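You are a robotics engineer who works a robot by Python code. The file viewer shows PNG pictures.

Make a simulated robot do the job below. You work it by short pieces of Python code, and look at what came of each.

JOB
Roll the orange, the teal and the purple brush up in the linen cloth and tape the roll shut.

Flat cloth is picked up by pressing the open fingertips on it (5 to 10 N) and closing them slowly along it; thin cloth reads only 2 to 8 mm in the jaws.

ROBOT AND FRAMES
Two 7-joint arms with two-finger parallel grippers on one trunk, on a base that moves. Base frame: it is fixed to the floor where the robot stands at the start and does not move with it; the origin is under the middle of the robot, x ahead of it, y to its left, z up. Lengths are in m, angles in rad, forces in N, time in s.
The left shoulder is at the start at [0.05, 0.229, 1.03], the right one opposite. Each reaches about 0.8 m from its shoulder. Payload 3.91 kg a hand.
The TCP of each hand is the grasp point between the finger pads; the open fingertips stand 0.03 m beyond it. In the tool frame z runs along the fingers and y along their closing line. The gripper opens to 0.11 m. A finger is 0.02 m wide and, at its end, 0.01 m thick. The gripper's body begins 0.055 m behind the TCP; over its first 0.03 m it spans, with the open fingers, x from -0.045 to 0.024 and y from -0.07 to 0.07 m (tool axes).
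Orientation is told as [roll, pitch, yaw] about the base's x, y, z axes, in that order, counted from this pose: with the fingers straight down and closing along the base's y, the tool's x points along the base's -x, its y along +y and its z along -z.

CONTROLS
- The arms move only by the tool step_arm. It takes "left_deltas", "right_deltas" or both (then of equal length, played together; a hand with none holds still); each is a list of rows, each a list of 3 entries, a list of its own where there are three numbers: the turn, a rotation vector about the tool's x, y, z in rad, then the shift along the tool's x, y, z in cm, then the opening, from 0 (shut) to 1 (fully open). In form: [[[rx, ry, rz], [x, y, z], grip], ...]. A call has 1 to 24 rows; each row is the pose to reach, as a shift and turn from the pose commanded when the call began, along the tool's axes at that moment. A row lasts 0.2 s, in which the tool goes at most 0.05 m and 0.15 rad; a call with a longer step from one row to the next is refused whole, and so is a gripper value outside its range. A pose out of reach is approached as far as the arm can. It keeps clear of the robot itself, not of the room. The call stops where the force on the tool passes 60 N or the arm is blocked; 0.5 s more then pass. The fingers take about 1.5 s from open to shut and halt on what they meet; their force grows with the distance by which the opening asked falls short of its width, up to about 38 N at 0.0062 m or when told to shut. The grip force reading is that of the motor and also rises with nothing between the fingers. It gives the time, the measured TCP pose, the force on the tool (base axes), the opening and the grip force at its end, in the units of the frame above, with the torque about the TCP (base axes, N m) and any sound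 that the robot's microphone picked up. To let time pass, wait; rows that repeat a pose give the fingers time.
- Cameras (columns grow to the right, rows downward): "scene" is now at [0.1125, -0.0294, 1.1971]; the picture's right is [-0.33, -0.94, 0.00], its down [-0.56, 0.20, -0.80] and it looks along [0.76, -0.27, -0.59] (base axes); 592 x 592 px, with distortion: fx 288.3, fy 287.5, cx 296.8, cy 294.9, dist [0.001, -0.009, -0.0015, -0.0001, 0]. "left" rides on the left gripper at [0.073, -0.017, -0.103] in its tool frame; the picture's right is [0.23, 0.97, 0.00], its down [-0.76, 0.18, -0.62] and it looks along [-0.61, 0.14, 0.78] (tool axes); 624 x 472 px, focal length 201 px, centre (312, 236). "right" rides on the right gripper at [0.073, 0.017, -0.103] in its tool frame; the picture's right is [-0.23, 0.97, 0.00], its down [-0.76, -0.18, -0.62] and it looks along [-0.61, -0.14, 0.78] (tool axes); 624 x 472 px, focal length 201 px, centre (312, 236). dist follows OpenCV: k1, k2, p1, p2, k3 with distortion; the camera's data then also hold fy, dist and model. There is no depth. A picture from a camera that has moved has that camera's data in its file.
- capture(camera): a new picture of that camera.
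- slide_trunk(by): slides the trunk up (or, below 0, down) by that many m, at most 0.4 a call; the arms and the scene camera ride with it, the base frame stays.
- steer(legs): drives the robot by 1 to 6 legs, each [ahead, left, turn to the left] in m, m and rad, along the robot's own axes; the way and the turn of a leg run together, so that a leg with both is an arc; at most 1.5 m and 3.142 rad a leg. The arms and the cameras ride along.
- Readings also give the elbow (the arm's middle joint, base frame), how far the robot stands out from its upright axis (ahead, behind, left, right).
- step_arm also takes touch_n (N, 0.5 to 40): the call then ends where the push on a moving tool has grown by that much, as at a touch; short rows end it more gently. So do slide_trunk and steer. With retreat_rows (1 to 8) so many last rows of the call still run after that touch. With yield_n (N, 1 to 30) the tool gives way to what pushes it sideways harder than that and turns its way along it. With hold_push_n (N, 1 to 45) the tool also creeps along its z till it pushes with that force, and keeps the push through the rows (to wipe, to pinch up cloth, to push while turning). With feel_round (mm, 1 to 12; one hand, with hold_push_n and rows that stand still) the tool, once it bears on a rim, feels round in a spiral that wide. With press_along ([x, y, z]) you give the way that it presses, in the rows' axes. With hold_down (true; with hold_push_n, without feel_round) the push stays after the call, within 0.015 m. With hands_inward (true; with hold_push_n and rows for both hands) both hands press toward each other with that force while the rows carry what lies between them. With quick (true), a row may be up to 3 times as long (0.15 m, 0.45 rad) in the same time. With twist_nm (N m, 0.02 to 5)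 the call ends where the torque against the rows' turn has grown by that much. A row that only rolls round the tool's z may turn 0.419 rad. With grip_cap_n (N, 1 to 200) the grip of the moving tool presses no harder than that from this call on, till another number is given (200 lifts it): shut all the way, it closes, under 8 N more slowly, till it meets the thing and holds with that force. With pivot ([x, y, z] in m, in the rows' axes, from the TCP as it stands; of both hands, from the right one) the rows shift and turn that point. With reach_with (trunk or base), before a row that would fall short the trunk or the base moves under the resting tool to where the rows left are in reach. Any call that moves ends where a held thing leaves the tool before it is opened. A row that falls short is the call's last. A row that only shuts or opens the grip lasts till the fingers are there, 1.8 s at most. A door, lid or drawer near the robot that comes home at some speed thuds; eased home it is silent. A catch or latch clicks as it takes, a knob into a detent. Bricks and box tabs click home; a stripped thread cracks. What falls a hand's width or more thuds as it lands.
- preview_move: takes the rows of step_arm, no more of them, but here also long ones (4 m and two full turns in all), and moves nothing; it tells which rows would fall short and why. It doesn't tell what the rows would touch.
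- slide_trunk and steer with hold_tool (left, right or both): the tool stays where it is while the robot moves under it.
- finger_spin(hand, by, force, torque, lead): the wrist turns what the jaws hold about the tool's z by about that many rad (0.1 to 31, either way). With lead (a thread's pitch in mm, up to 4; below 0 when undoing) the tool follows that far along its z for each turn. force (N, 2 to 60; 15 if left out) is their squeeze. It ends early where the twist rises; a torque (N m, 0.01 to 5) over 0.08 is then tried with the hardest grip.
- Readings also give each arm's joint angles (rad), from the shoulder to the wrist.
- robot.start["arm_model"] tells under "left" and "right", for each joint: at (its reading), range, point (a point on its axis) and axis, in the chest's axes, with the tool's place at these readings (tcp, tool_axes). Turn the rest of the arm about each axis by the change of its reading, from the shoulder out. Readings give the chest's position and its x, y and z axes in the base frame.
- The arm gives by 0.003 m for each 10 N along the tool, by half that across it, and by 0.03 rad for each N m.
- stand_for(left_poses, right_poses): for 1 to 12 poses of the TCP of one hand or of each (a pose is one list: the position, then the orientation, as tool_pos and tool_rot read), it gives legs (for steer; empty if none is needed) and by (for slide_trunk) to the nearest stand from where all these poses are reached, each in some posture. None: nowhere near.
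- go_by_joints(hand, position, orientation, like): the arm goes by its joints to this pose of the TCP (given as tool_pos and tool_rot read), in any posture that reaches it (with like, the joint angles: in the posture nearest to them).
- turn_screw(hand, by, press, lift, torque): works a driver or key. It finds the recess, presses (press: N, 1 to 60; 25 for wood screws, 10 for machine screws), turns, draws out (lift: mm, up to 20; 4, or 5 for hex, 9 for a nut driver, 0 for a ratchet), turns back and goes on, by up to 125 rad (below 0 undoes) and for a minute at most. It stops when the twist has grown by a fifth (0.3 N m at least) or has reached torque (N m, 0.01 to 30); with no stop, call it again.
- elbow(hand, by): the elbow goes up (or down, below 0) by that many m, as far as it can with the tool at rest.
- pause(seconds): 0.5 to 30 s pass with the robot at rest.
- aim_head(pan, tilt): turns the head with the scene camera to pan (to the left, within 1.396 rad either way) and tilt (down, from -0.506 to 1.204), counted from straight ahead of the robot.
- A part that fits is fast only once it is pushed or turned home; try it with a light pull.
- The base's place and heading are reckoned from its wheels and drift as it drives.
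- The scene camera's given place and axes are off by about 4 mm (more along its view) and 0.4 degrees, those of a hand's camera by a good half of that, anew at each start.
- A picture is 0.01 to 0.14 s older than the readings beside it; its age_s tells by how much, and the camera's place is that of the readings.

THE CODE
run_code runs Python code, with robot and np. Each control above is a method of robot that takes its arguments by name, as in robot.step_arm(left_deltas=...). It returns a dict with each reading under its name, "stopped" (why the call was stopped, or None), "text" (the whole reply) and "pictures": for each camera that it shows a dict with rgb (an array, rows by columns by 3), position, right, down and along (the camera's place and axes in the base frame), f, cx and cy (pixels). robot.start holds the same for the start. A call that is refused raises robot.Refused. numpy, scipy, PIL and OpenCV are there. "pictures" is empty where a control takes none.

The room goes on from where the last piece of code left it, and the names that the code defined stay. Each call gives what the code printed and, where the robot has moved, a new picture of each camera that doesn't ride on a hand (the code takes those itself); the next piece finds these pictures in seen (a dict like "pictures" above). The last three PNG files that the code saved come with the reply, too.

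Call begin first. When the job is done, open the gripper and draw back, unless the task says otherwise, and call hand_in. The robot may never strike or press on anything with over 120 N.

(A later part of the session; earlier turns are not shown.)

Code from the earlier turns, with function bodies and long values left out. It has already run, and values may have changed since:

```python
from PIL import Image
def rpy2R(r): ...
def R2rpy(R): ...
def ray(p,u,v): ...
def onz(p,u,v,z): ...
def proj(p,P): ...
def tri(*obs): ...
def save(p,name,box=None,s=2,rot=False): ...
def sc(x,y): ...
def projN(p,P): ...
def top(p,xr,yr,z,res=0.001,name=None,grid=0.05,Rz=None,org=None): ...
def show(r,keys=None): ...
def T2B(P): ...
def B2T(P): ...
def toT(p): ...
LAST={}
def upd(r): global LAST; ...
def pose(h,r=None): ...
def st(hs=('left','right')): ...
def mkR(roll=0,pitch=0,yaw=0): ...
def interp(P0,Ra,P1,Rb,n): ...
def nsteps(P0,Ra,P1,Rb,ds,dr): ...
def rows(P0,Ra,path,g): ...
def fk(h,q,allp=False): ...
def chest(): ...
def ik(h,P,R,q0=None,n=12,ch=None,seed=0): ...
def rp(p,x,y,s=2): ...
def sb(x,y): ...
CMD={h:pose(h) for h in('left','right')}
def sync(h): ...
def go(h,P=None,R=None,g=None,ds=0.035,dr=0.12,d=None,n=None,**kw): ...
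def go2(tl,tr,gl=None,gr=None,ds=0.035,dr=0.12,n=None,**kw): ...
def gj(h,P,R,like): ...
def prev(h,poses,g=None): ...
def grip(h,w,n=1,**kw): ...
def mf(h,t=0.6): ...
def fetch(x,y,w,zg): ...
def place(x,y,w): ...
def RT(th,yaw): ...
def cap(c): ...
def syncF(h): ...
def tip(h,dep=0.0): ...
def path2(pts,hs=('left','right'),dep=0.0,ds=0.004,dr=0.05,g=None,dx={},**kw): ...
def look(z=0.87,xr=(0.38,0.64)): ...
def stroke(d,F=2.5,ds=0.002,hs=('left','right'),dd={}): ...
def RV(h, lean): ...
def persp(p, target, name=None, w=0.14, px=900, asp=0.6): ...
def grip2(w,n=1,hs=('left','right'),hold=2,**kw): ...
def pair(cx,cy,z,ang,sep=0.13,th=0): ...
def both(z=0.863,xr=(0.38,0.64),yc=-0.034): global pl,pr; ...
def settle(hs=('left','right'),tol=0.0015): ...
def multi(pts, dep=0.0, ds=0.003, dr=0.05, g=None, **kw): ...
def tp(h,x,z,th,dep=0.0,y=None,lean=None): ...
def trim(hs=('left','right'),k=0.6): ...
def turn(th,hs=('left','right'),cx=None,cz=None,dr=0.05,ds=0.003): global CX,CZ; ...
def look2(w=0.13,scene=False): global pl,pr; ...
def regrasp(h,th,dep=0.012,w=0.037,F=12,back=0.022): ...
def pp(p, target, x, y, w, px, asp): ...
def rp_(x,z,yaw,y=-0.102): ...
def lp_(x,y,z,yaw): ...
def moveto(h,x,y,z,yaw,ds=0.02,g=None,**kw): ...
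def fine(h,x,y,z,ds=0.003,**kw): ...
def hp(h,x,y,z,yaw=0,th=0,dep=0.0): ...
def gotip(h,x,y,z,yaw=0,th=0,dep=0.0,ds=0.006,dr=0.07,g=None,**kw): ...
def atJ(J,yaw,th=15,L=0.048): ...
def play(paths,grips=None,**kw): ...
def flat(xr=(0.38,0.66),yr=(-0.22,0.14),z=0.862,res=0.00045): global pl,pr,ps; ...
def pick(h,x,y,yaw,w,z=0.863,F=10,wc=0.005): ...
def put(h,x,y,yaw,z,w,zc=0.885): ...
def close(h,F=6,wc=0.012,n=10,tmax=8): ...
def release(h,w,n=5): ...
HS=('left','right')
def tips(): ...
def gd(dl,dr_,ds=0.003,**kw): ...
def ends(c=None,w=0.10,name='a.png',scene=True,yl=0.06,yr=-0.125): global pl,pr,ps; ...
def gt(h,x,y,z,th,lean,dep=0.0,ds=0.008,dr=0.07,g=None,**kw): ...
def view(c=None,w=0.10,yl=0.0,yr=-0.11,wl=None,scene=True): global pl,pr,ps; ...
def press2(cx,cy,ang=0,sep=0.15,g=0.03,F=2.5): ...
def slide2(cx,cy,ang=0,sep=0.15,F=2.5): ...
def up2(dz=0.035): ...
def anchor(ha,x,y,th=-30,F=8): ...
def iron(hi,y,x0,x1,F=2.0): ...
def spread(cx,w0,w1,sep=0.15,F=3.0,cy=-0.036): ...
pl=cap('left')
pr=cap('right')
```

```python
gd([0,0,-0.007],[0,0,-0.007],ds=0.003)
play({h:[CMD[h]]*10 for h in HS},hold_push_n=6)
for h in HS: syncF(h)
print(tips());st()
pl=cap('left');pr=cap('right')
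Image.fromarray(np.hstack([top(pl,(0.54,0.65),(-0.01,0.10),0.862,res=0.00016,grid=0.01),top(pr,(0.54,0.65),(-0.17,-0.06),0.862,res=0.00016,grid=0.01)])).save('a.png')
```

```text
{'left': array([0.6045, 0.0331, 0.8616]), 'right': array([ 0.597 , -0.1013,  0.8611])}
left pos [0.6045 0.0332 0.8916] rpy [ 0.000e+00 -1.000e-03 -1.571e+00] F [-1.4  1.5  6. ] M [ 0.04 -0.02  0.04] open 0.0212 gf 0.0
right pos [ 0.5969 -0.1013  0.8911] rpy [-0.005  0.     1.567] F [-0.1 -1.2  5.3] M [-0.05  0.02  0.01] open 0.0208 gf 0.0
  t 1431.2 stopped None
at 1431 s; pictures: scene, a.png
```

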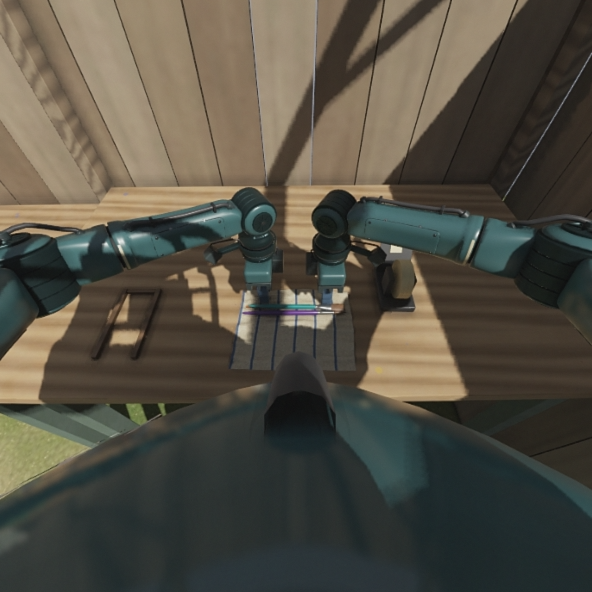

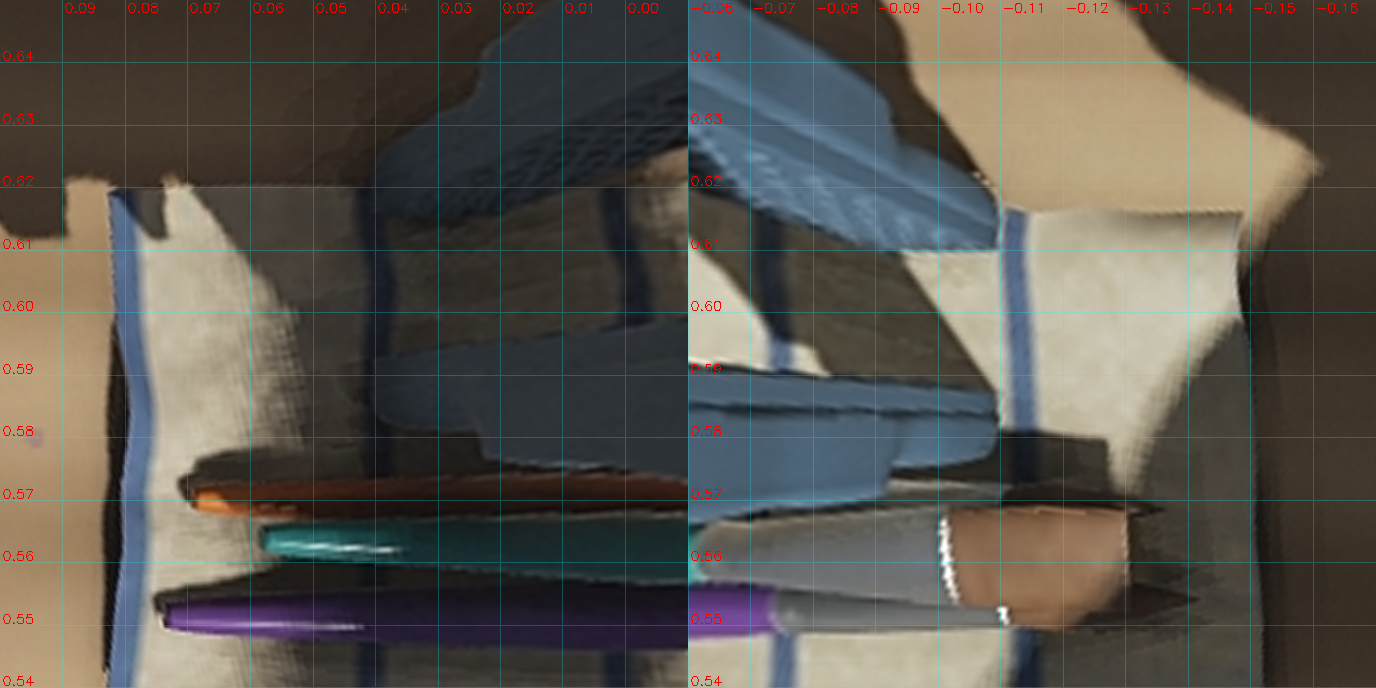

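```python
up2(0.035)
go('right',d=[-0.03,-0.05,0.04],ds=0.015)
moveto('left',0.554,-0.03,0.895,0,g=0.054,ds=0.015);settle(['left']);trim(['left'],0.7)
view((0.56,0.868),yl=0.0,yr=-0.09,w=0.14,scene=False)
import os;os.rename('a.png','c.png')
top(pl,(0.50,0.63),(-0.10,0.10),0.867,res=0.0002,grid=0.01,name='a.png');print(tip('left'))
```

```text
[ 0.5553 -0.0302  0.8943]
at 1436 s; pictures: scene, c.png, a.png
```

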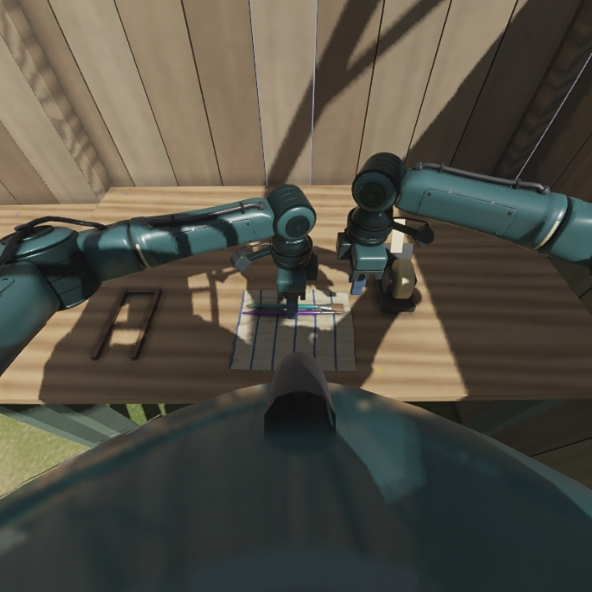

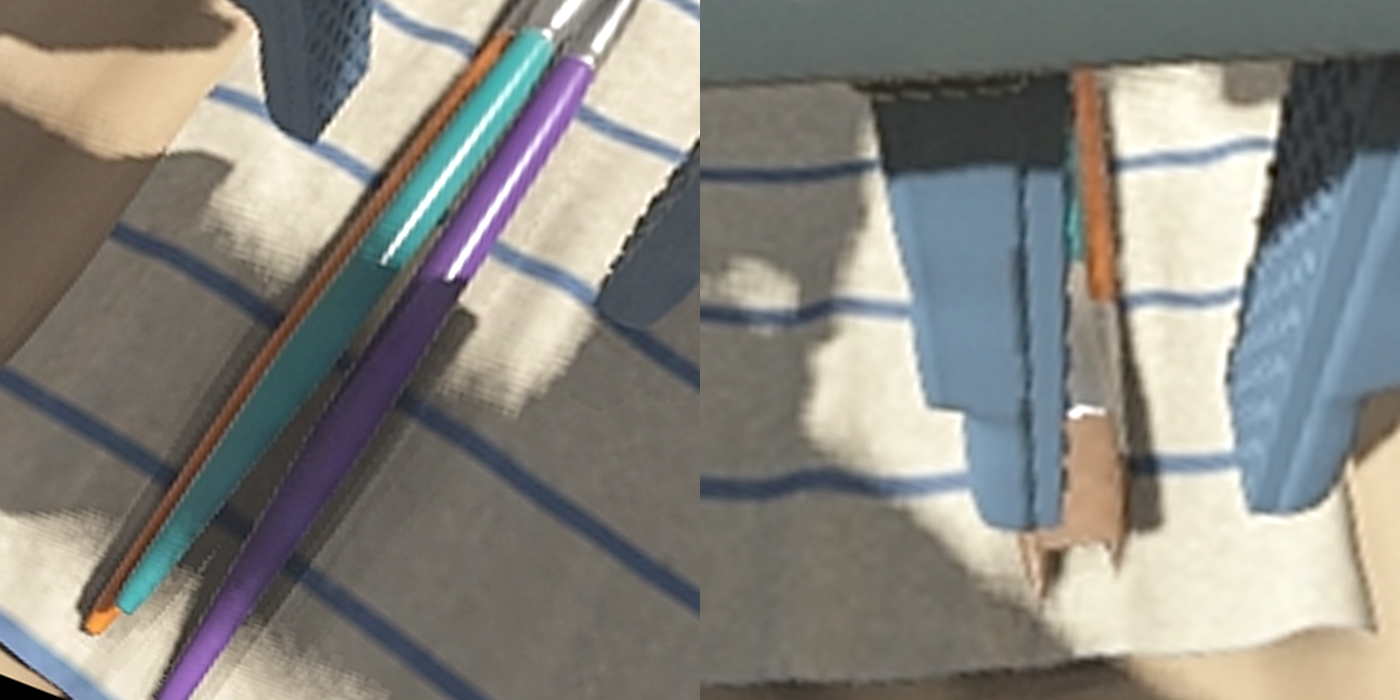

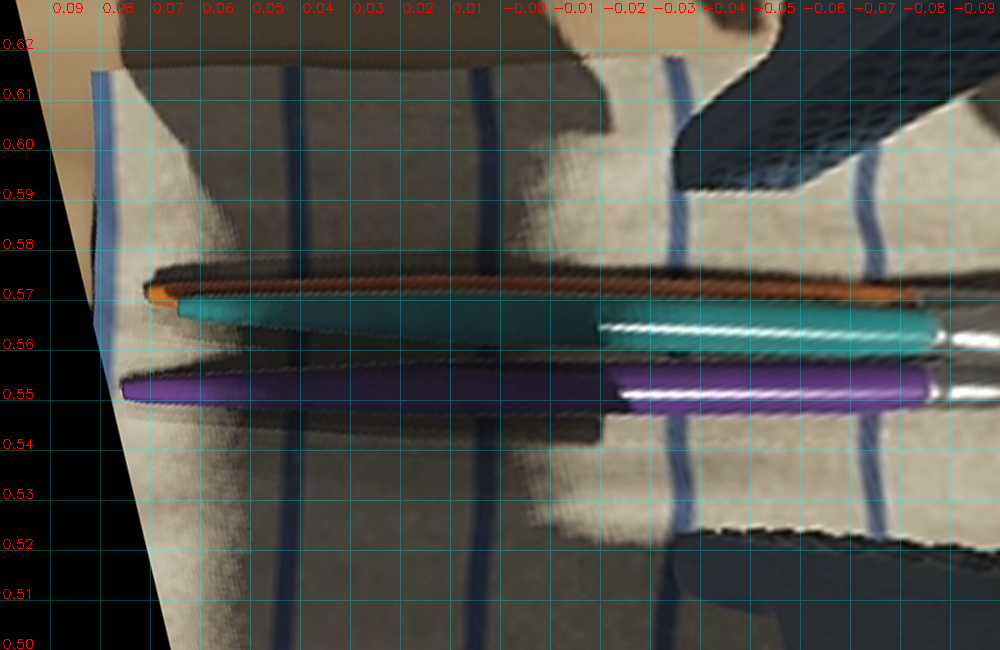

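```python
fine('left',0.553,-0.03,0.870,ds=0.004,touch_n=2);print(tip('left'))
go('left',d=[0,0,0.8645-tip('left')[2]],ds=0.0015,touch_n=2);print(tip('left'))
close('left',F=5,wc=0.019,n=16)
view((0.555,0.868),yl=0.0,yr=-0.09,w=0.14,scene=False)
import os;os.rename('a.png','c.png')
top(pl,(0.50,0.63),(-0.10,0.10),0.867,res=0.0002,grid=0.01,name='a.png');print(tip('left'))
```

```text
[ 0.5516 -0.029   0.8715]
[ 0.551  -0.0299  0.8635]
closed left 0.0207 0.8 [-0.3 -0.2  0.3]
[ 0.551  -0.0299  0.8634]
at 1447 s; pictures: scene, c.png, a.png
```

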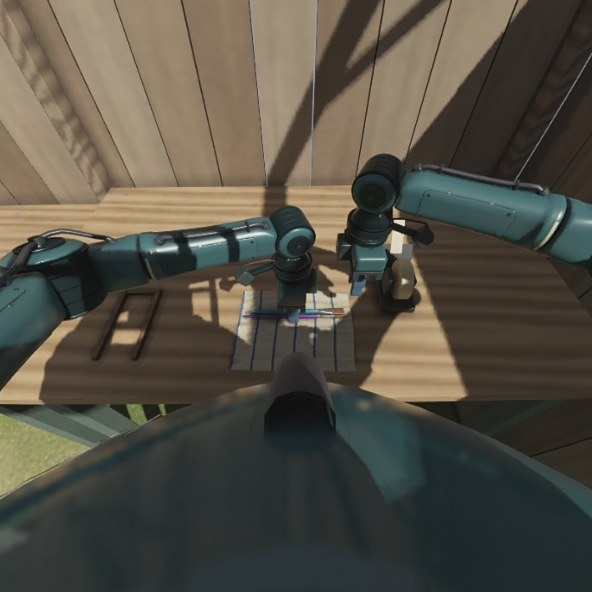

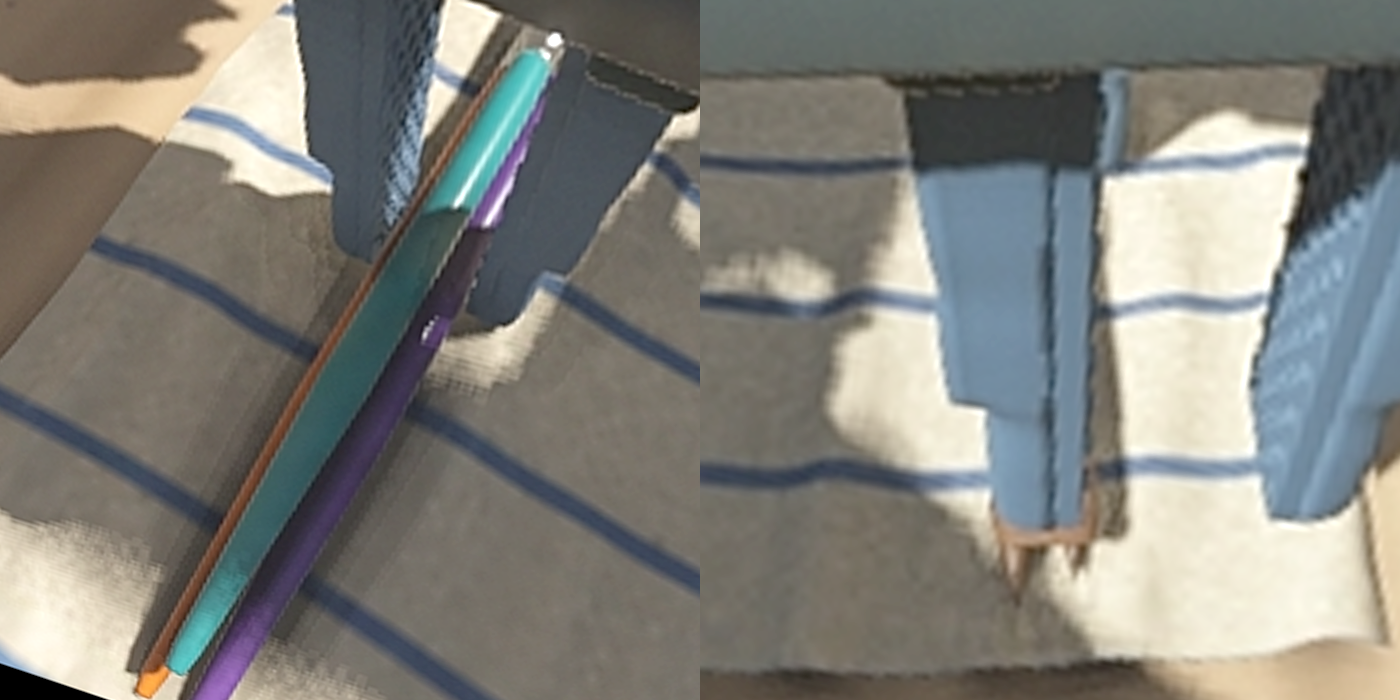

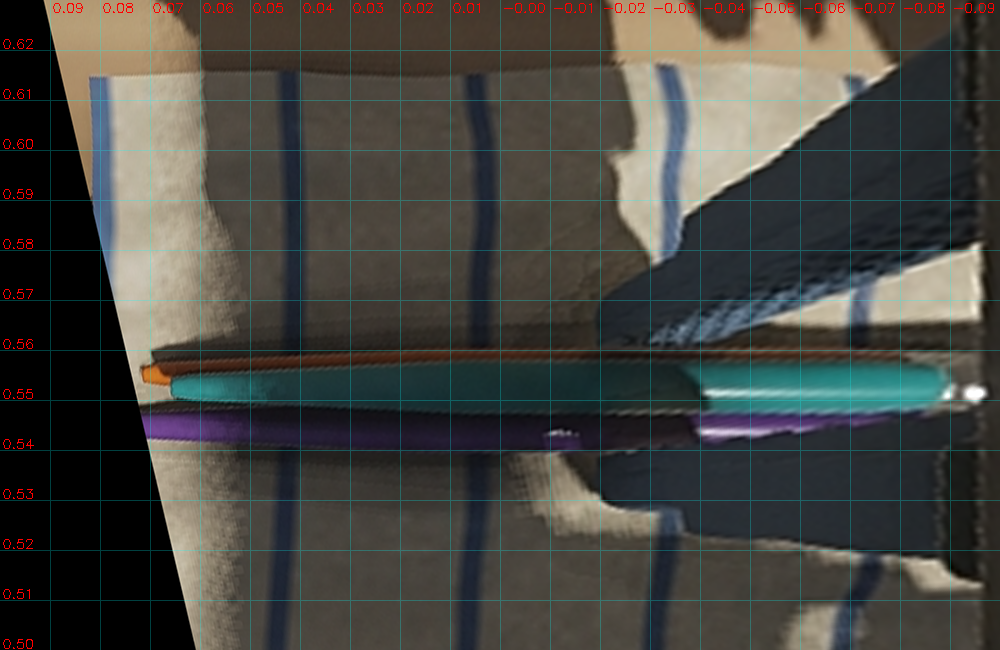

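```python
release('left',0.027,n=4);go('left',d=[0,0,0.035],ds=0.005);go('left',d=[0,0,0.015],ds=0.015)
go2(tp('left',0.604,0.92,0),tp('right',0.598,0.92,0),gl=0.021/0.11,gr=0.021/0.11,ds=0.015,grip_cap_n=200);settle();trim(k=0.7)
go2(tp('left',0.603,0.868,0),tp('right',0.5985,0.868,0),ds=0.006)
print(tips(),LAST['left_opening'],LAST['right_opening'])
def edgeview(xr=(0.53,0.64),z=0.862):
    global pl,pr
    pl=cap('left');pr=cap('right')
    Image.fromarray(np.hstack([top(pl,xr,(-0.01,0.10),z,res=0.00016,grid=0.01),top(pr,xr,(-0.17,-0.06),z,res=0.00016,grid=0.01)])).save('a.png')
edgeview()
```

```text
{'left': array([0.6034, 0.0337, 0.8686]), 'right': array([ 0.5993, -0.1025,  0.8692])} 0.0209 0.0208
at 1455 s; pictures: scene, a.png
```

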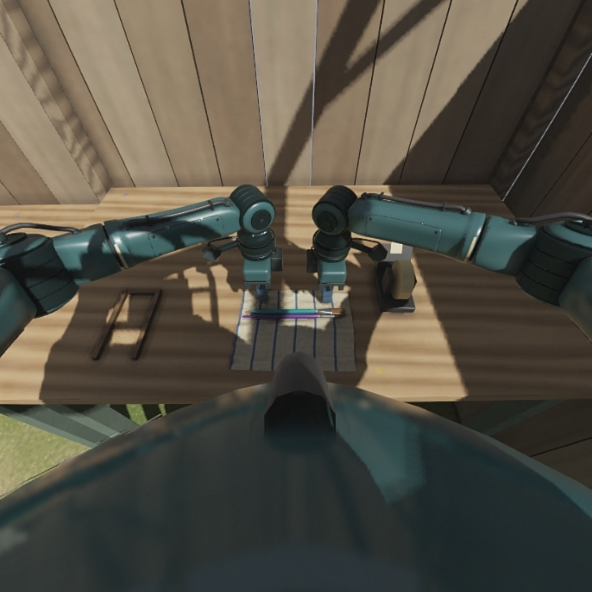

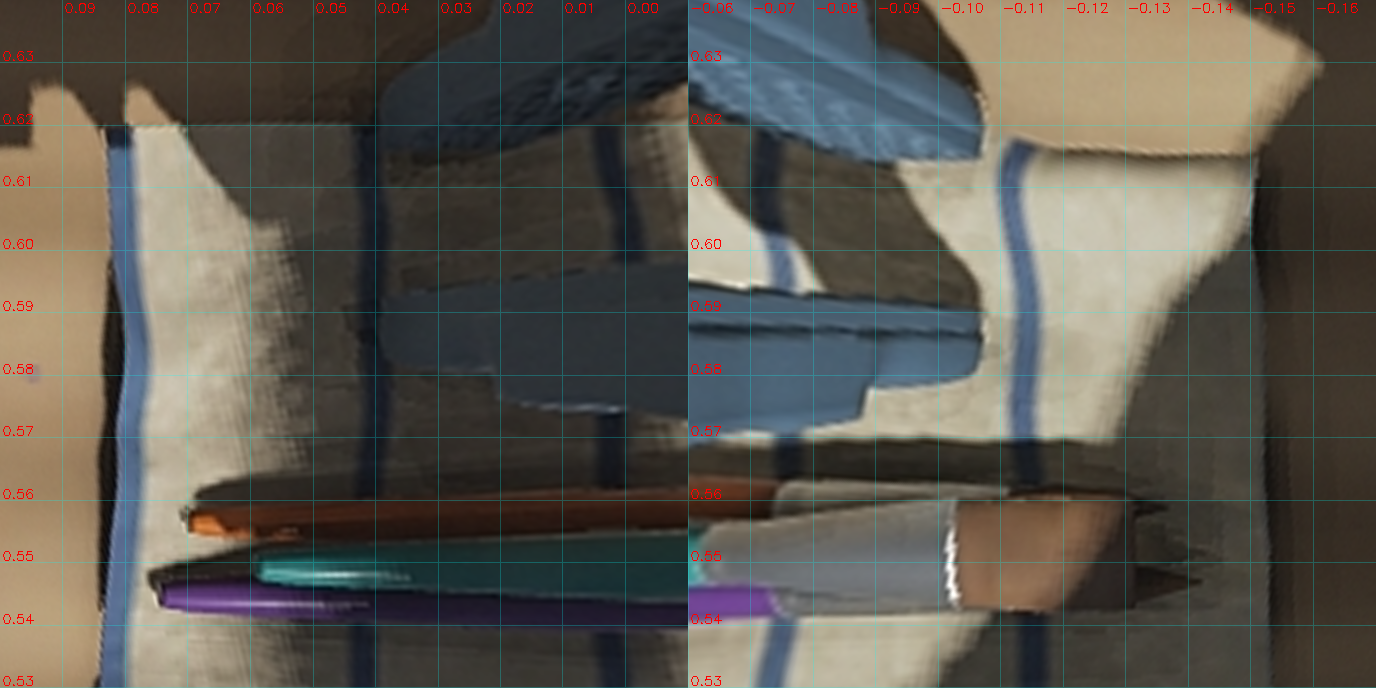

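```python
gd([0.001,0,-0.003],[0,0,-0.003],ds=0.002)
play({h:[CMD[h]]*10 for h in HS},hold_push_n=6)
for h in HS: syncF(h)
print(tips())
grip2(0.0,n=12,hold=3,hold_push_n=6,grip_cap_n=20)
for h in HS: syncF(h)
settle();st();print(tips())
edgeview()
```

```text
{'left': array([0.6048, 0.0329, 0.8612]), 'right': array([ 0.599 , -0.102 ,  0.8613])}
left pos [0.6043 0.0334 0.8916] rpy [ 0.003 -0.004 -1.567] F [-0.1 -0.7  5.4] M [0.03 0.01 0.01] open 0.0018 gf 19.1
right pos [ 0.5995 -0.1021  0.8913] rpy [ 0.    -0.005  1.573] F [0.8 0.7 6.7] M [ 0.01 -0.06 -0.03] open 0.0018 gf 19.6
  t 1468.9 stopped None
{'left': array([0.6044, 0.0333, 0.8616]), 'right': array([ 0.5995, -0.1019,  0.8613])}
at 1469 s; pictures: scene, a.png
```

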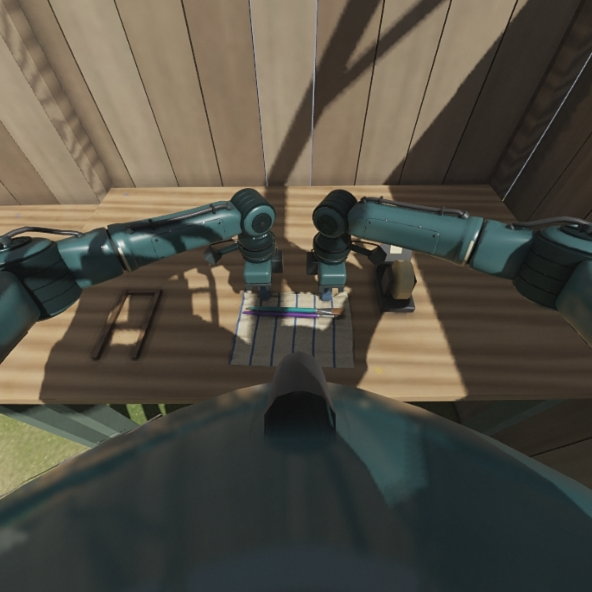

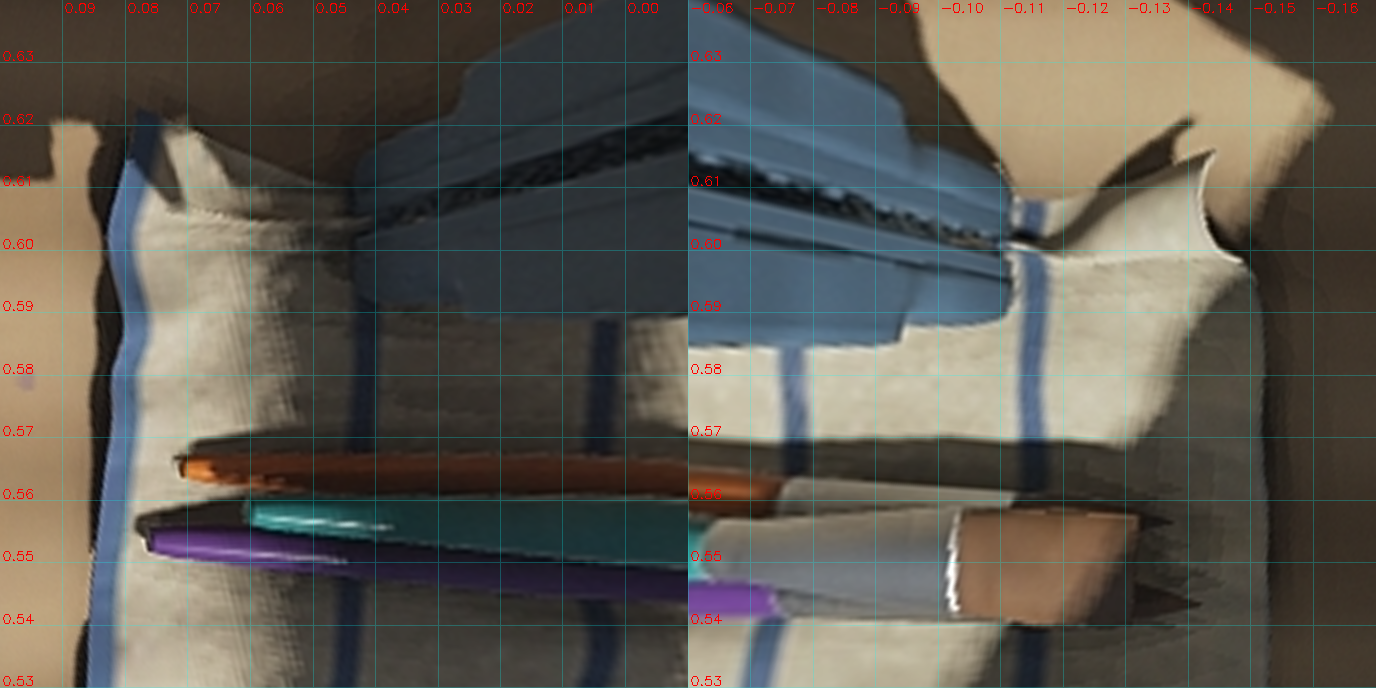

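```python
YY={'left':0.033,'right':-0.102}
DX={'left':0.564,'right':0.558}
path2([(0.0385,0.870,0),(0.0345,0.880,0),(0.0285,0.887,0),(0.0225,0.892,0),(0.016,0.895,-3),(0.0055,0.897,-8)],ds=0.002,dr=0.035,dx=DX)
print(tips());st()
ends((0.558,0.876),w=0.09)
```

```text
{'left': array([0.5698, 0.033 , 0.8949]), 'right': array([ 0.5634, -0.1022,  0.8947])}
left pos [0.5657 0.0329 0.9246] rpy [ 0.138  0.002 -1.573] F [-0.1 -0.  -0.2] M [-0.03 -0.02  0.  ] open 0.0018 gf 19.5
right pos [ 0.5593 -0.102   0.9244] rpy [-0.138  0.007  1.57 ] F [0.5 0.4 0.6] M [0.02 0.01 0.01] open 0.0018 gf 19.0
  t 1475.9 stopped None
at 1476 s; pictures: scene, a.png, b.png
```

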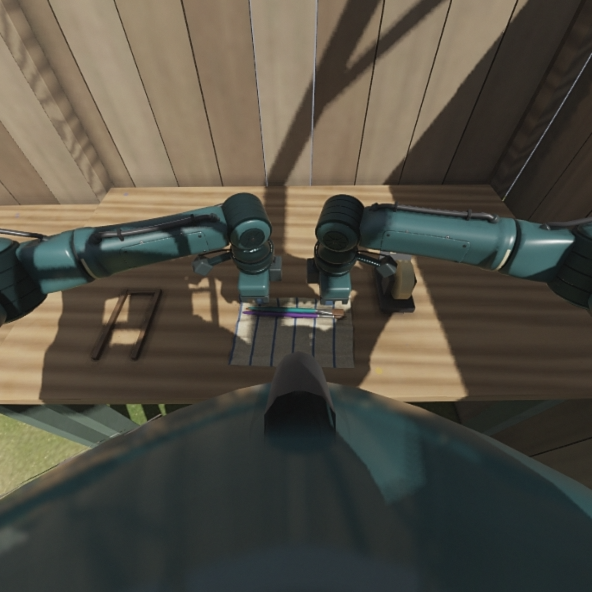

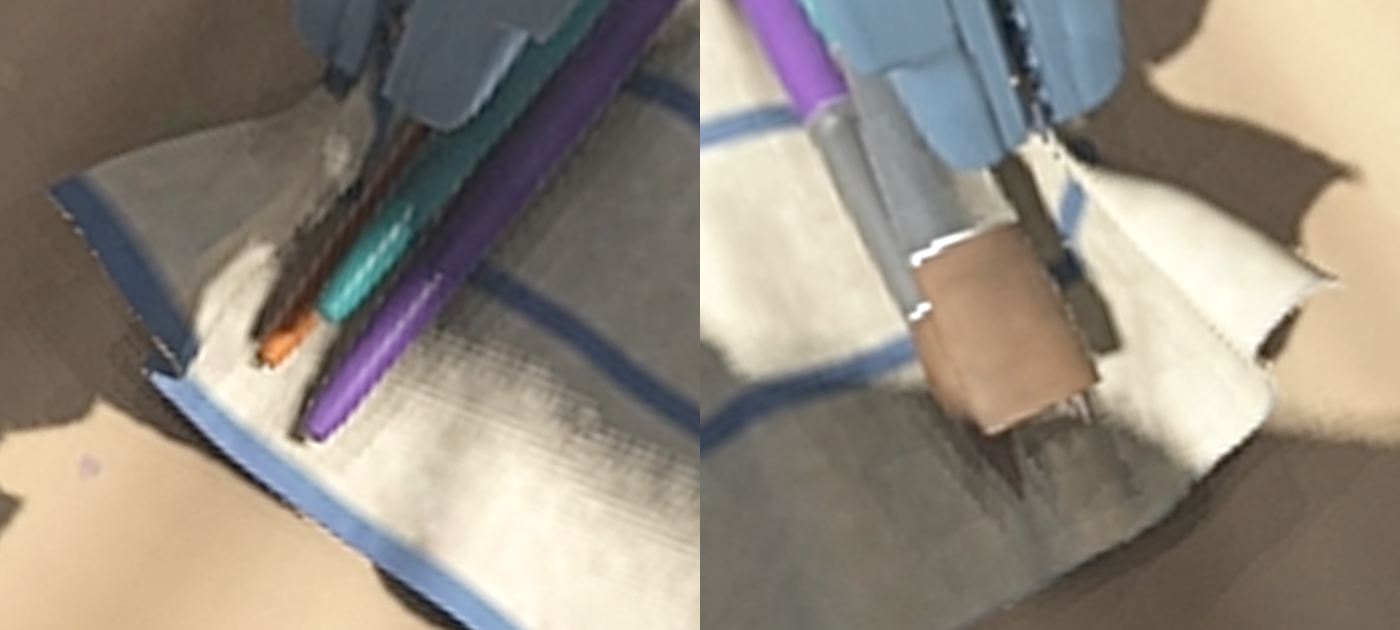

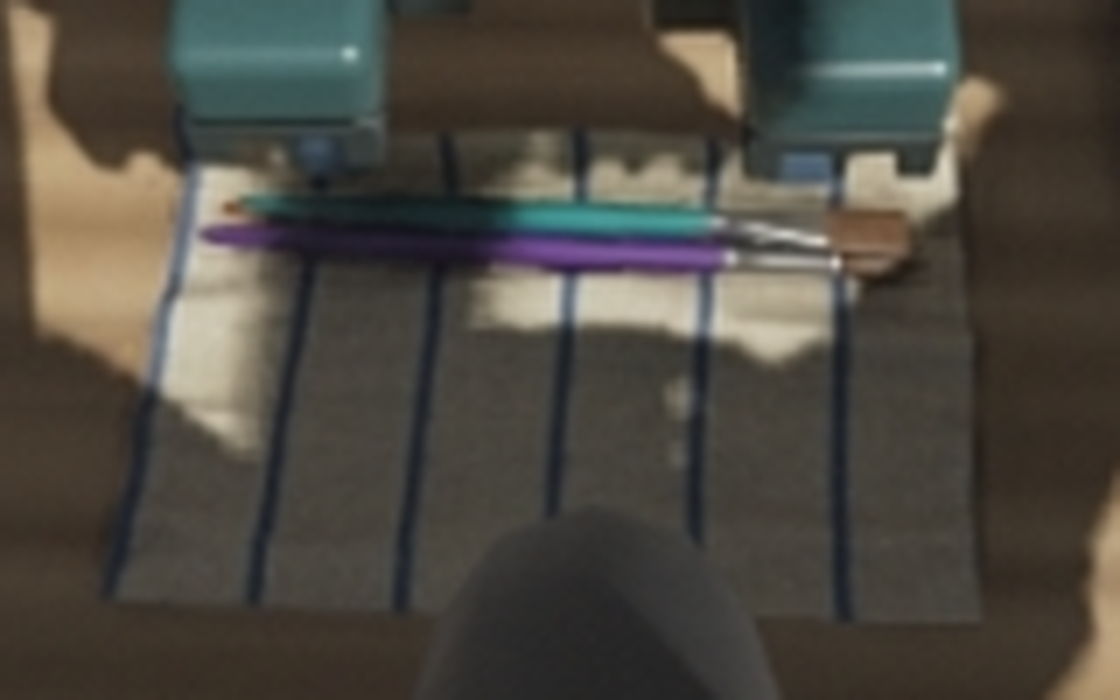

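```python
path2([(-0.003,0.8975,-18),(-0.010,0.8945,-30),(-0.016,0.889,-42),(-0.0205,0.8815,-52)],ds=0.002,dr=0.035,dx=DX)
print(tips());st()
ends((0.553,0.872),w=0.09)
```

```text
{'left': array([0.5433, 0.033 , 0.878 ]), 'right': array([ 0.5368, -0.1017,  0.8789])}
left pos [0.5197 0.033  0.8965] rpy [ 0.907  0.    -1.571] F [-0.1  0.2  0.3] M [-0.02  0.04 -0.01] open 0.0018 gf 20.0
right pos [ 0.5132 -0.1015  0.8974] rpy [-0.907  0.005  1.568] F [0.1 0.1 0.9] M [-0.    0.01 -0.02] open 0.0019 gf 20.1
  t 1480.8 stopped None
at 1481 s; pictures: scene, a.png, b.png
```

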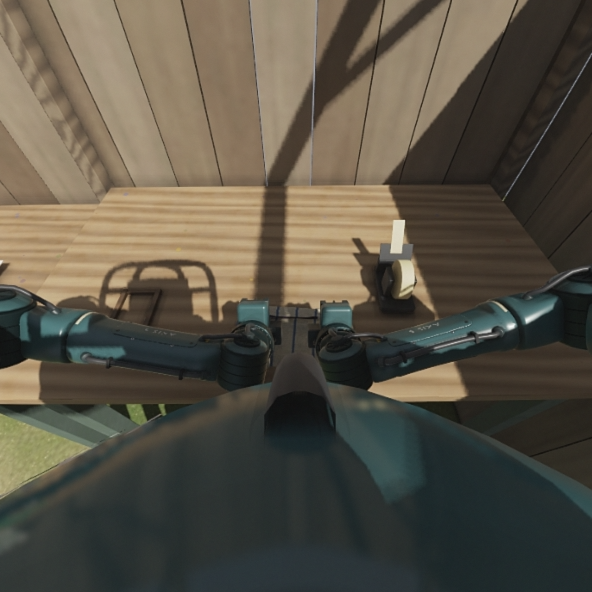

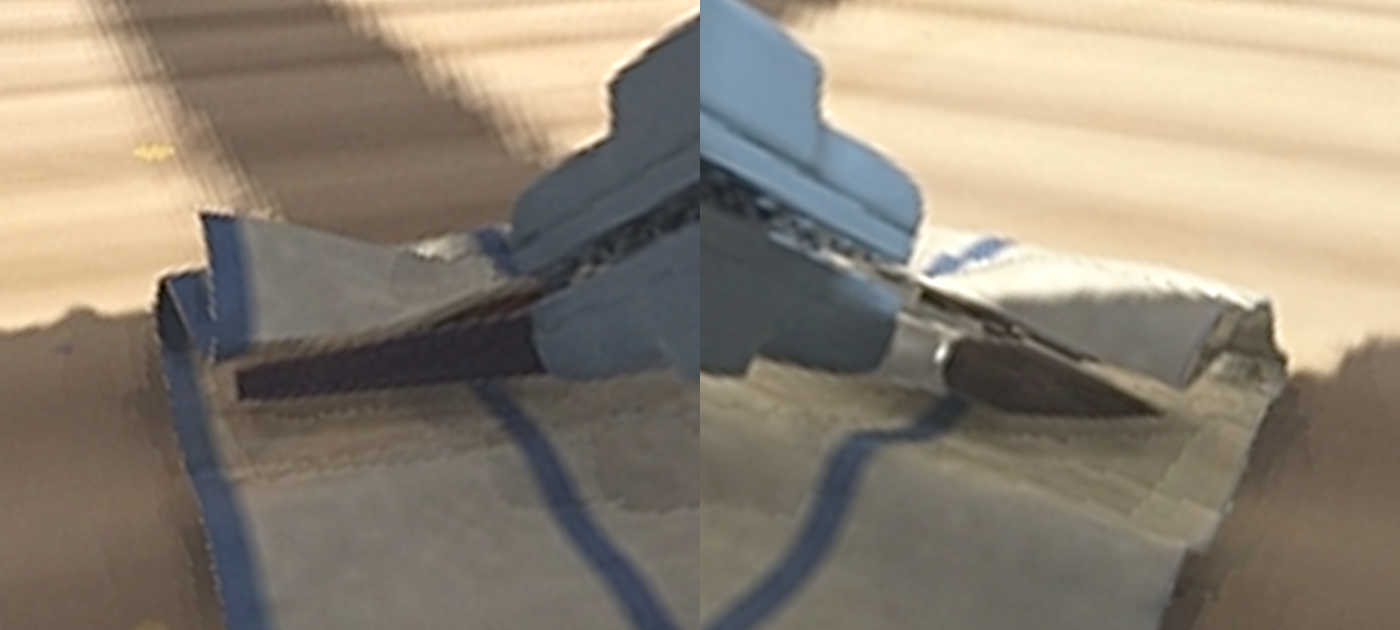

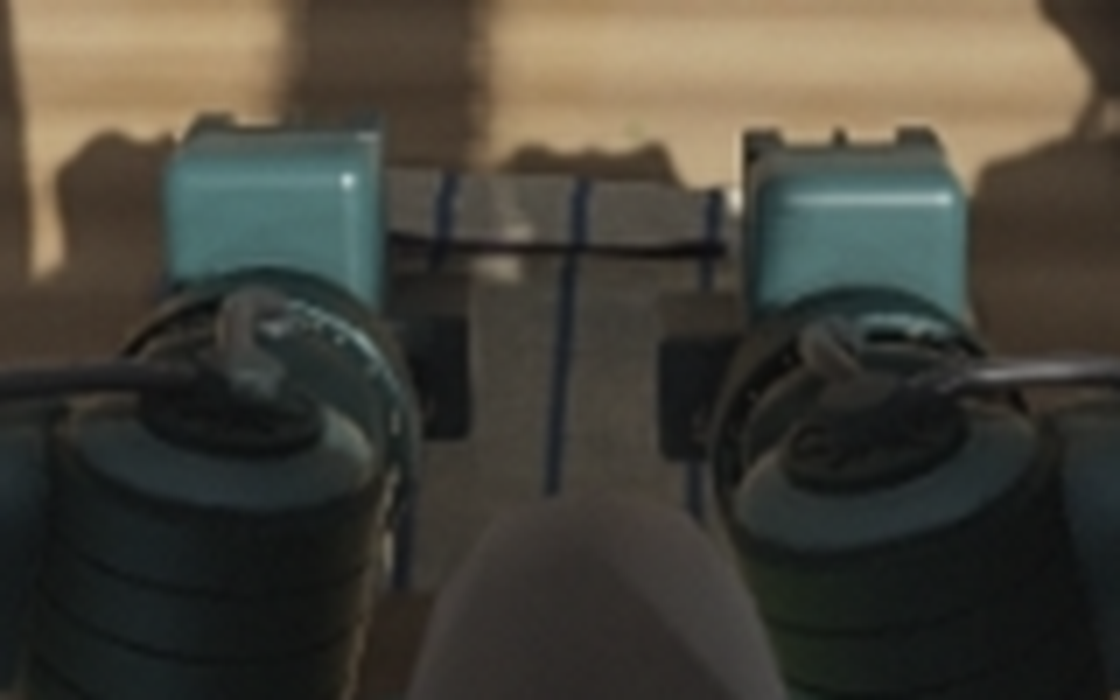

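```python
gd([-0.003,0,0],[-0.003,0,0],ds=0.001)
for h in ('left','right'):
    release(h,0.013,n=5)
    z=CMD[h][1][:,2]
    go(h,d=-0.022*z+np.array([-0.016,0,0]),ds=0.003)
ends((0.553,0.872),w=0.09,name='c.png',scene=False)
go2(tp('left',0.50,0.93,0),tp('right',0.50,0.93,0),ds=0.012,dr=0.09)
view((0.553,0.87),yl=0.03,yr=-0.10,w=0.14)
```

```text
at 1498 s; pictures: scene, c.png, a.png, b.png
```

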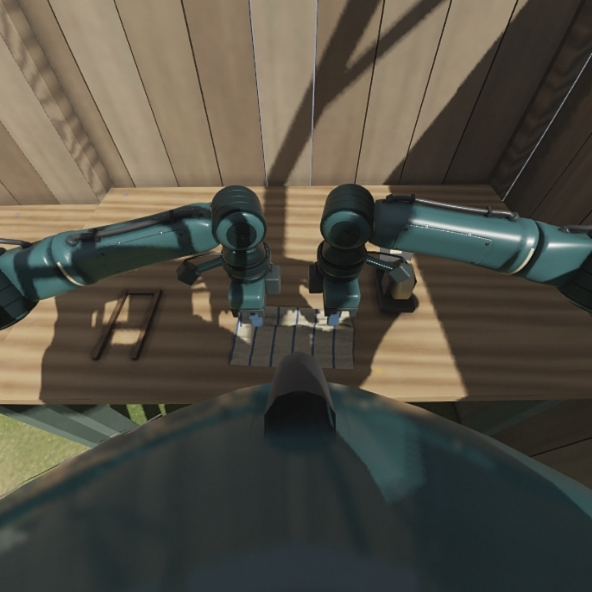

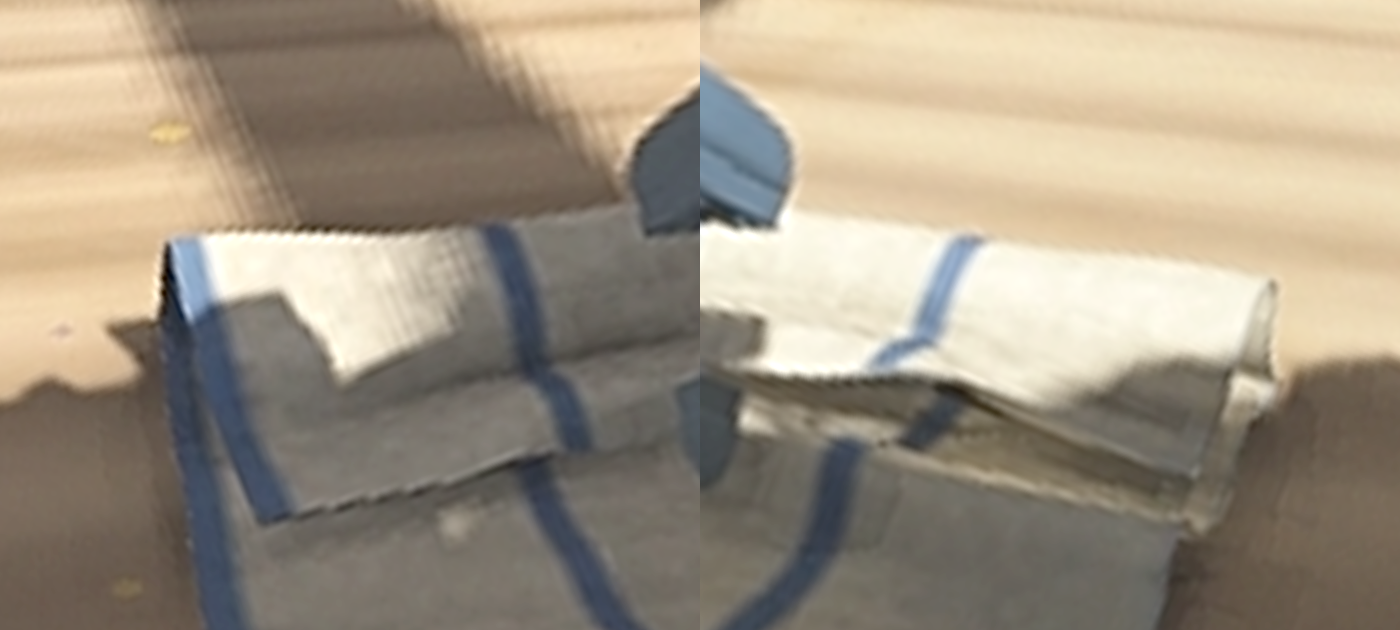

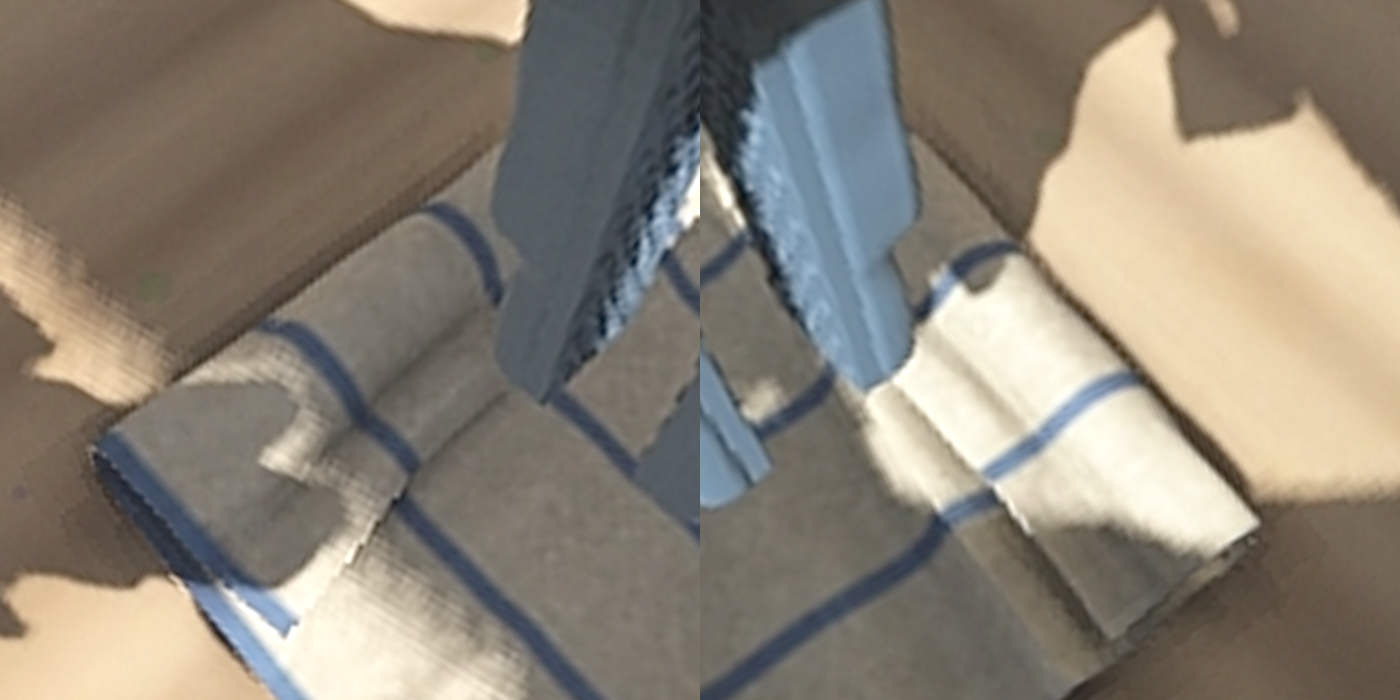

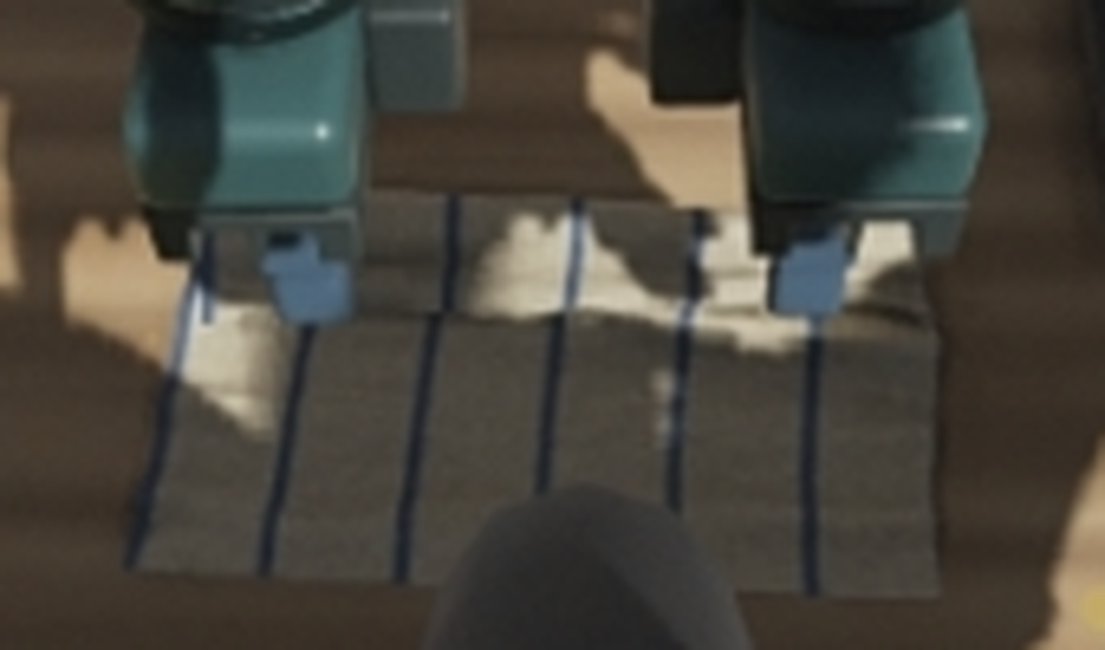

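```python
go2(tp('left',0.50,0.94,0,y=0.05),tp('right',0.50,0.94,0,y=-0.125),gl=0.06/0.11,gr=0.06/0.11,ds=0.012,dr=0.09,grip_cap_n=200);settle()
flat(xr=(0.40,0.62),yr=(-0.19,0.12),z=0.864,res=0.0004)
import os;os.rename('a.png','c.png')
gt('left',0.553,0.085,0.915,0,45,g=0.08)
pl=cap('left');persp(pl,[0.55,0.06,0.868],w=0.09,px=1000,asp=0.7,name='a.png')
```

```text
at 1503 s; pictures: scene, c.png, b.png, a.png
```

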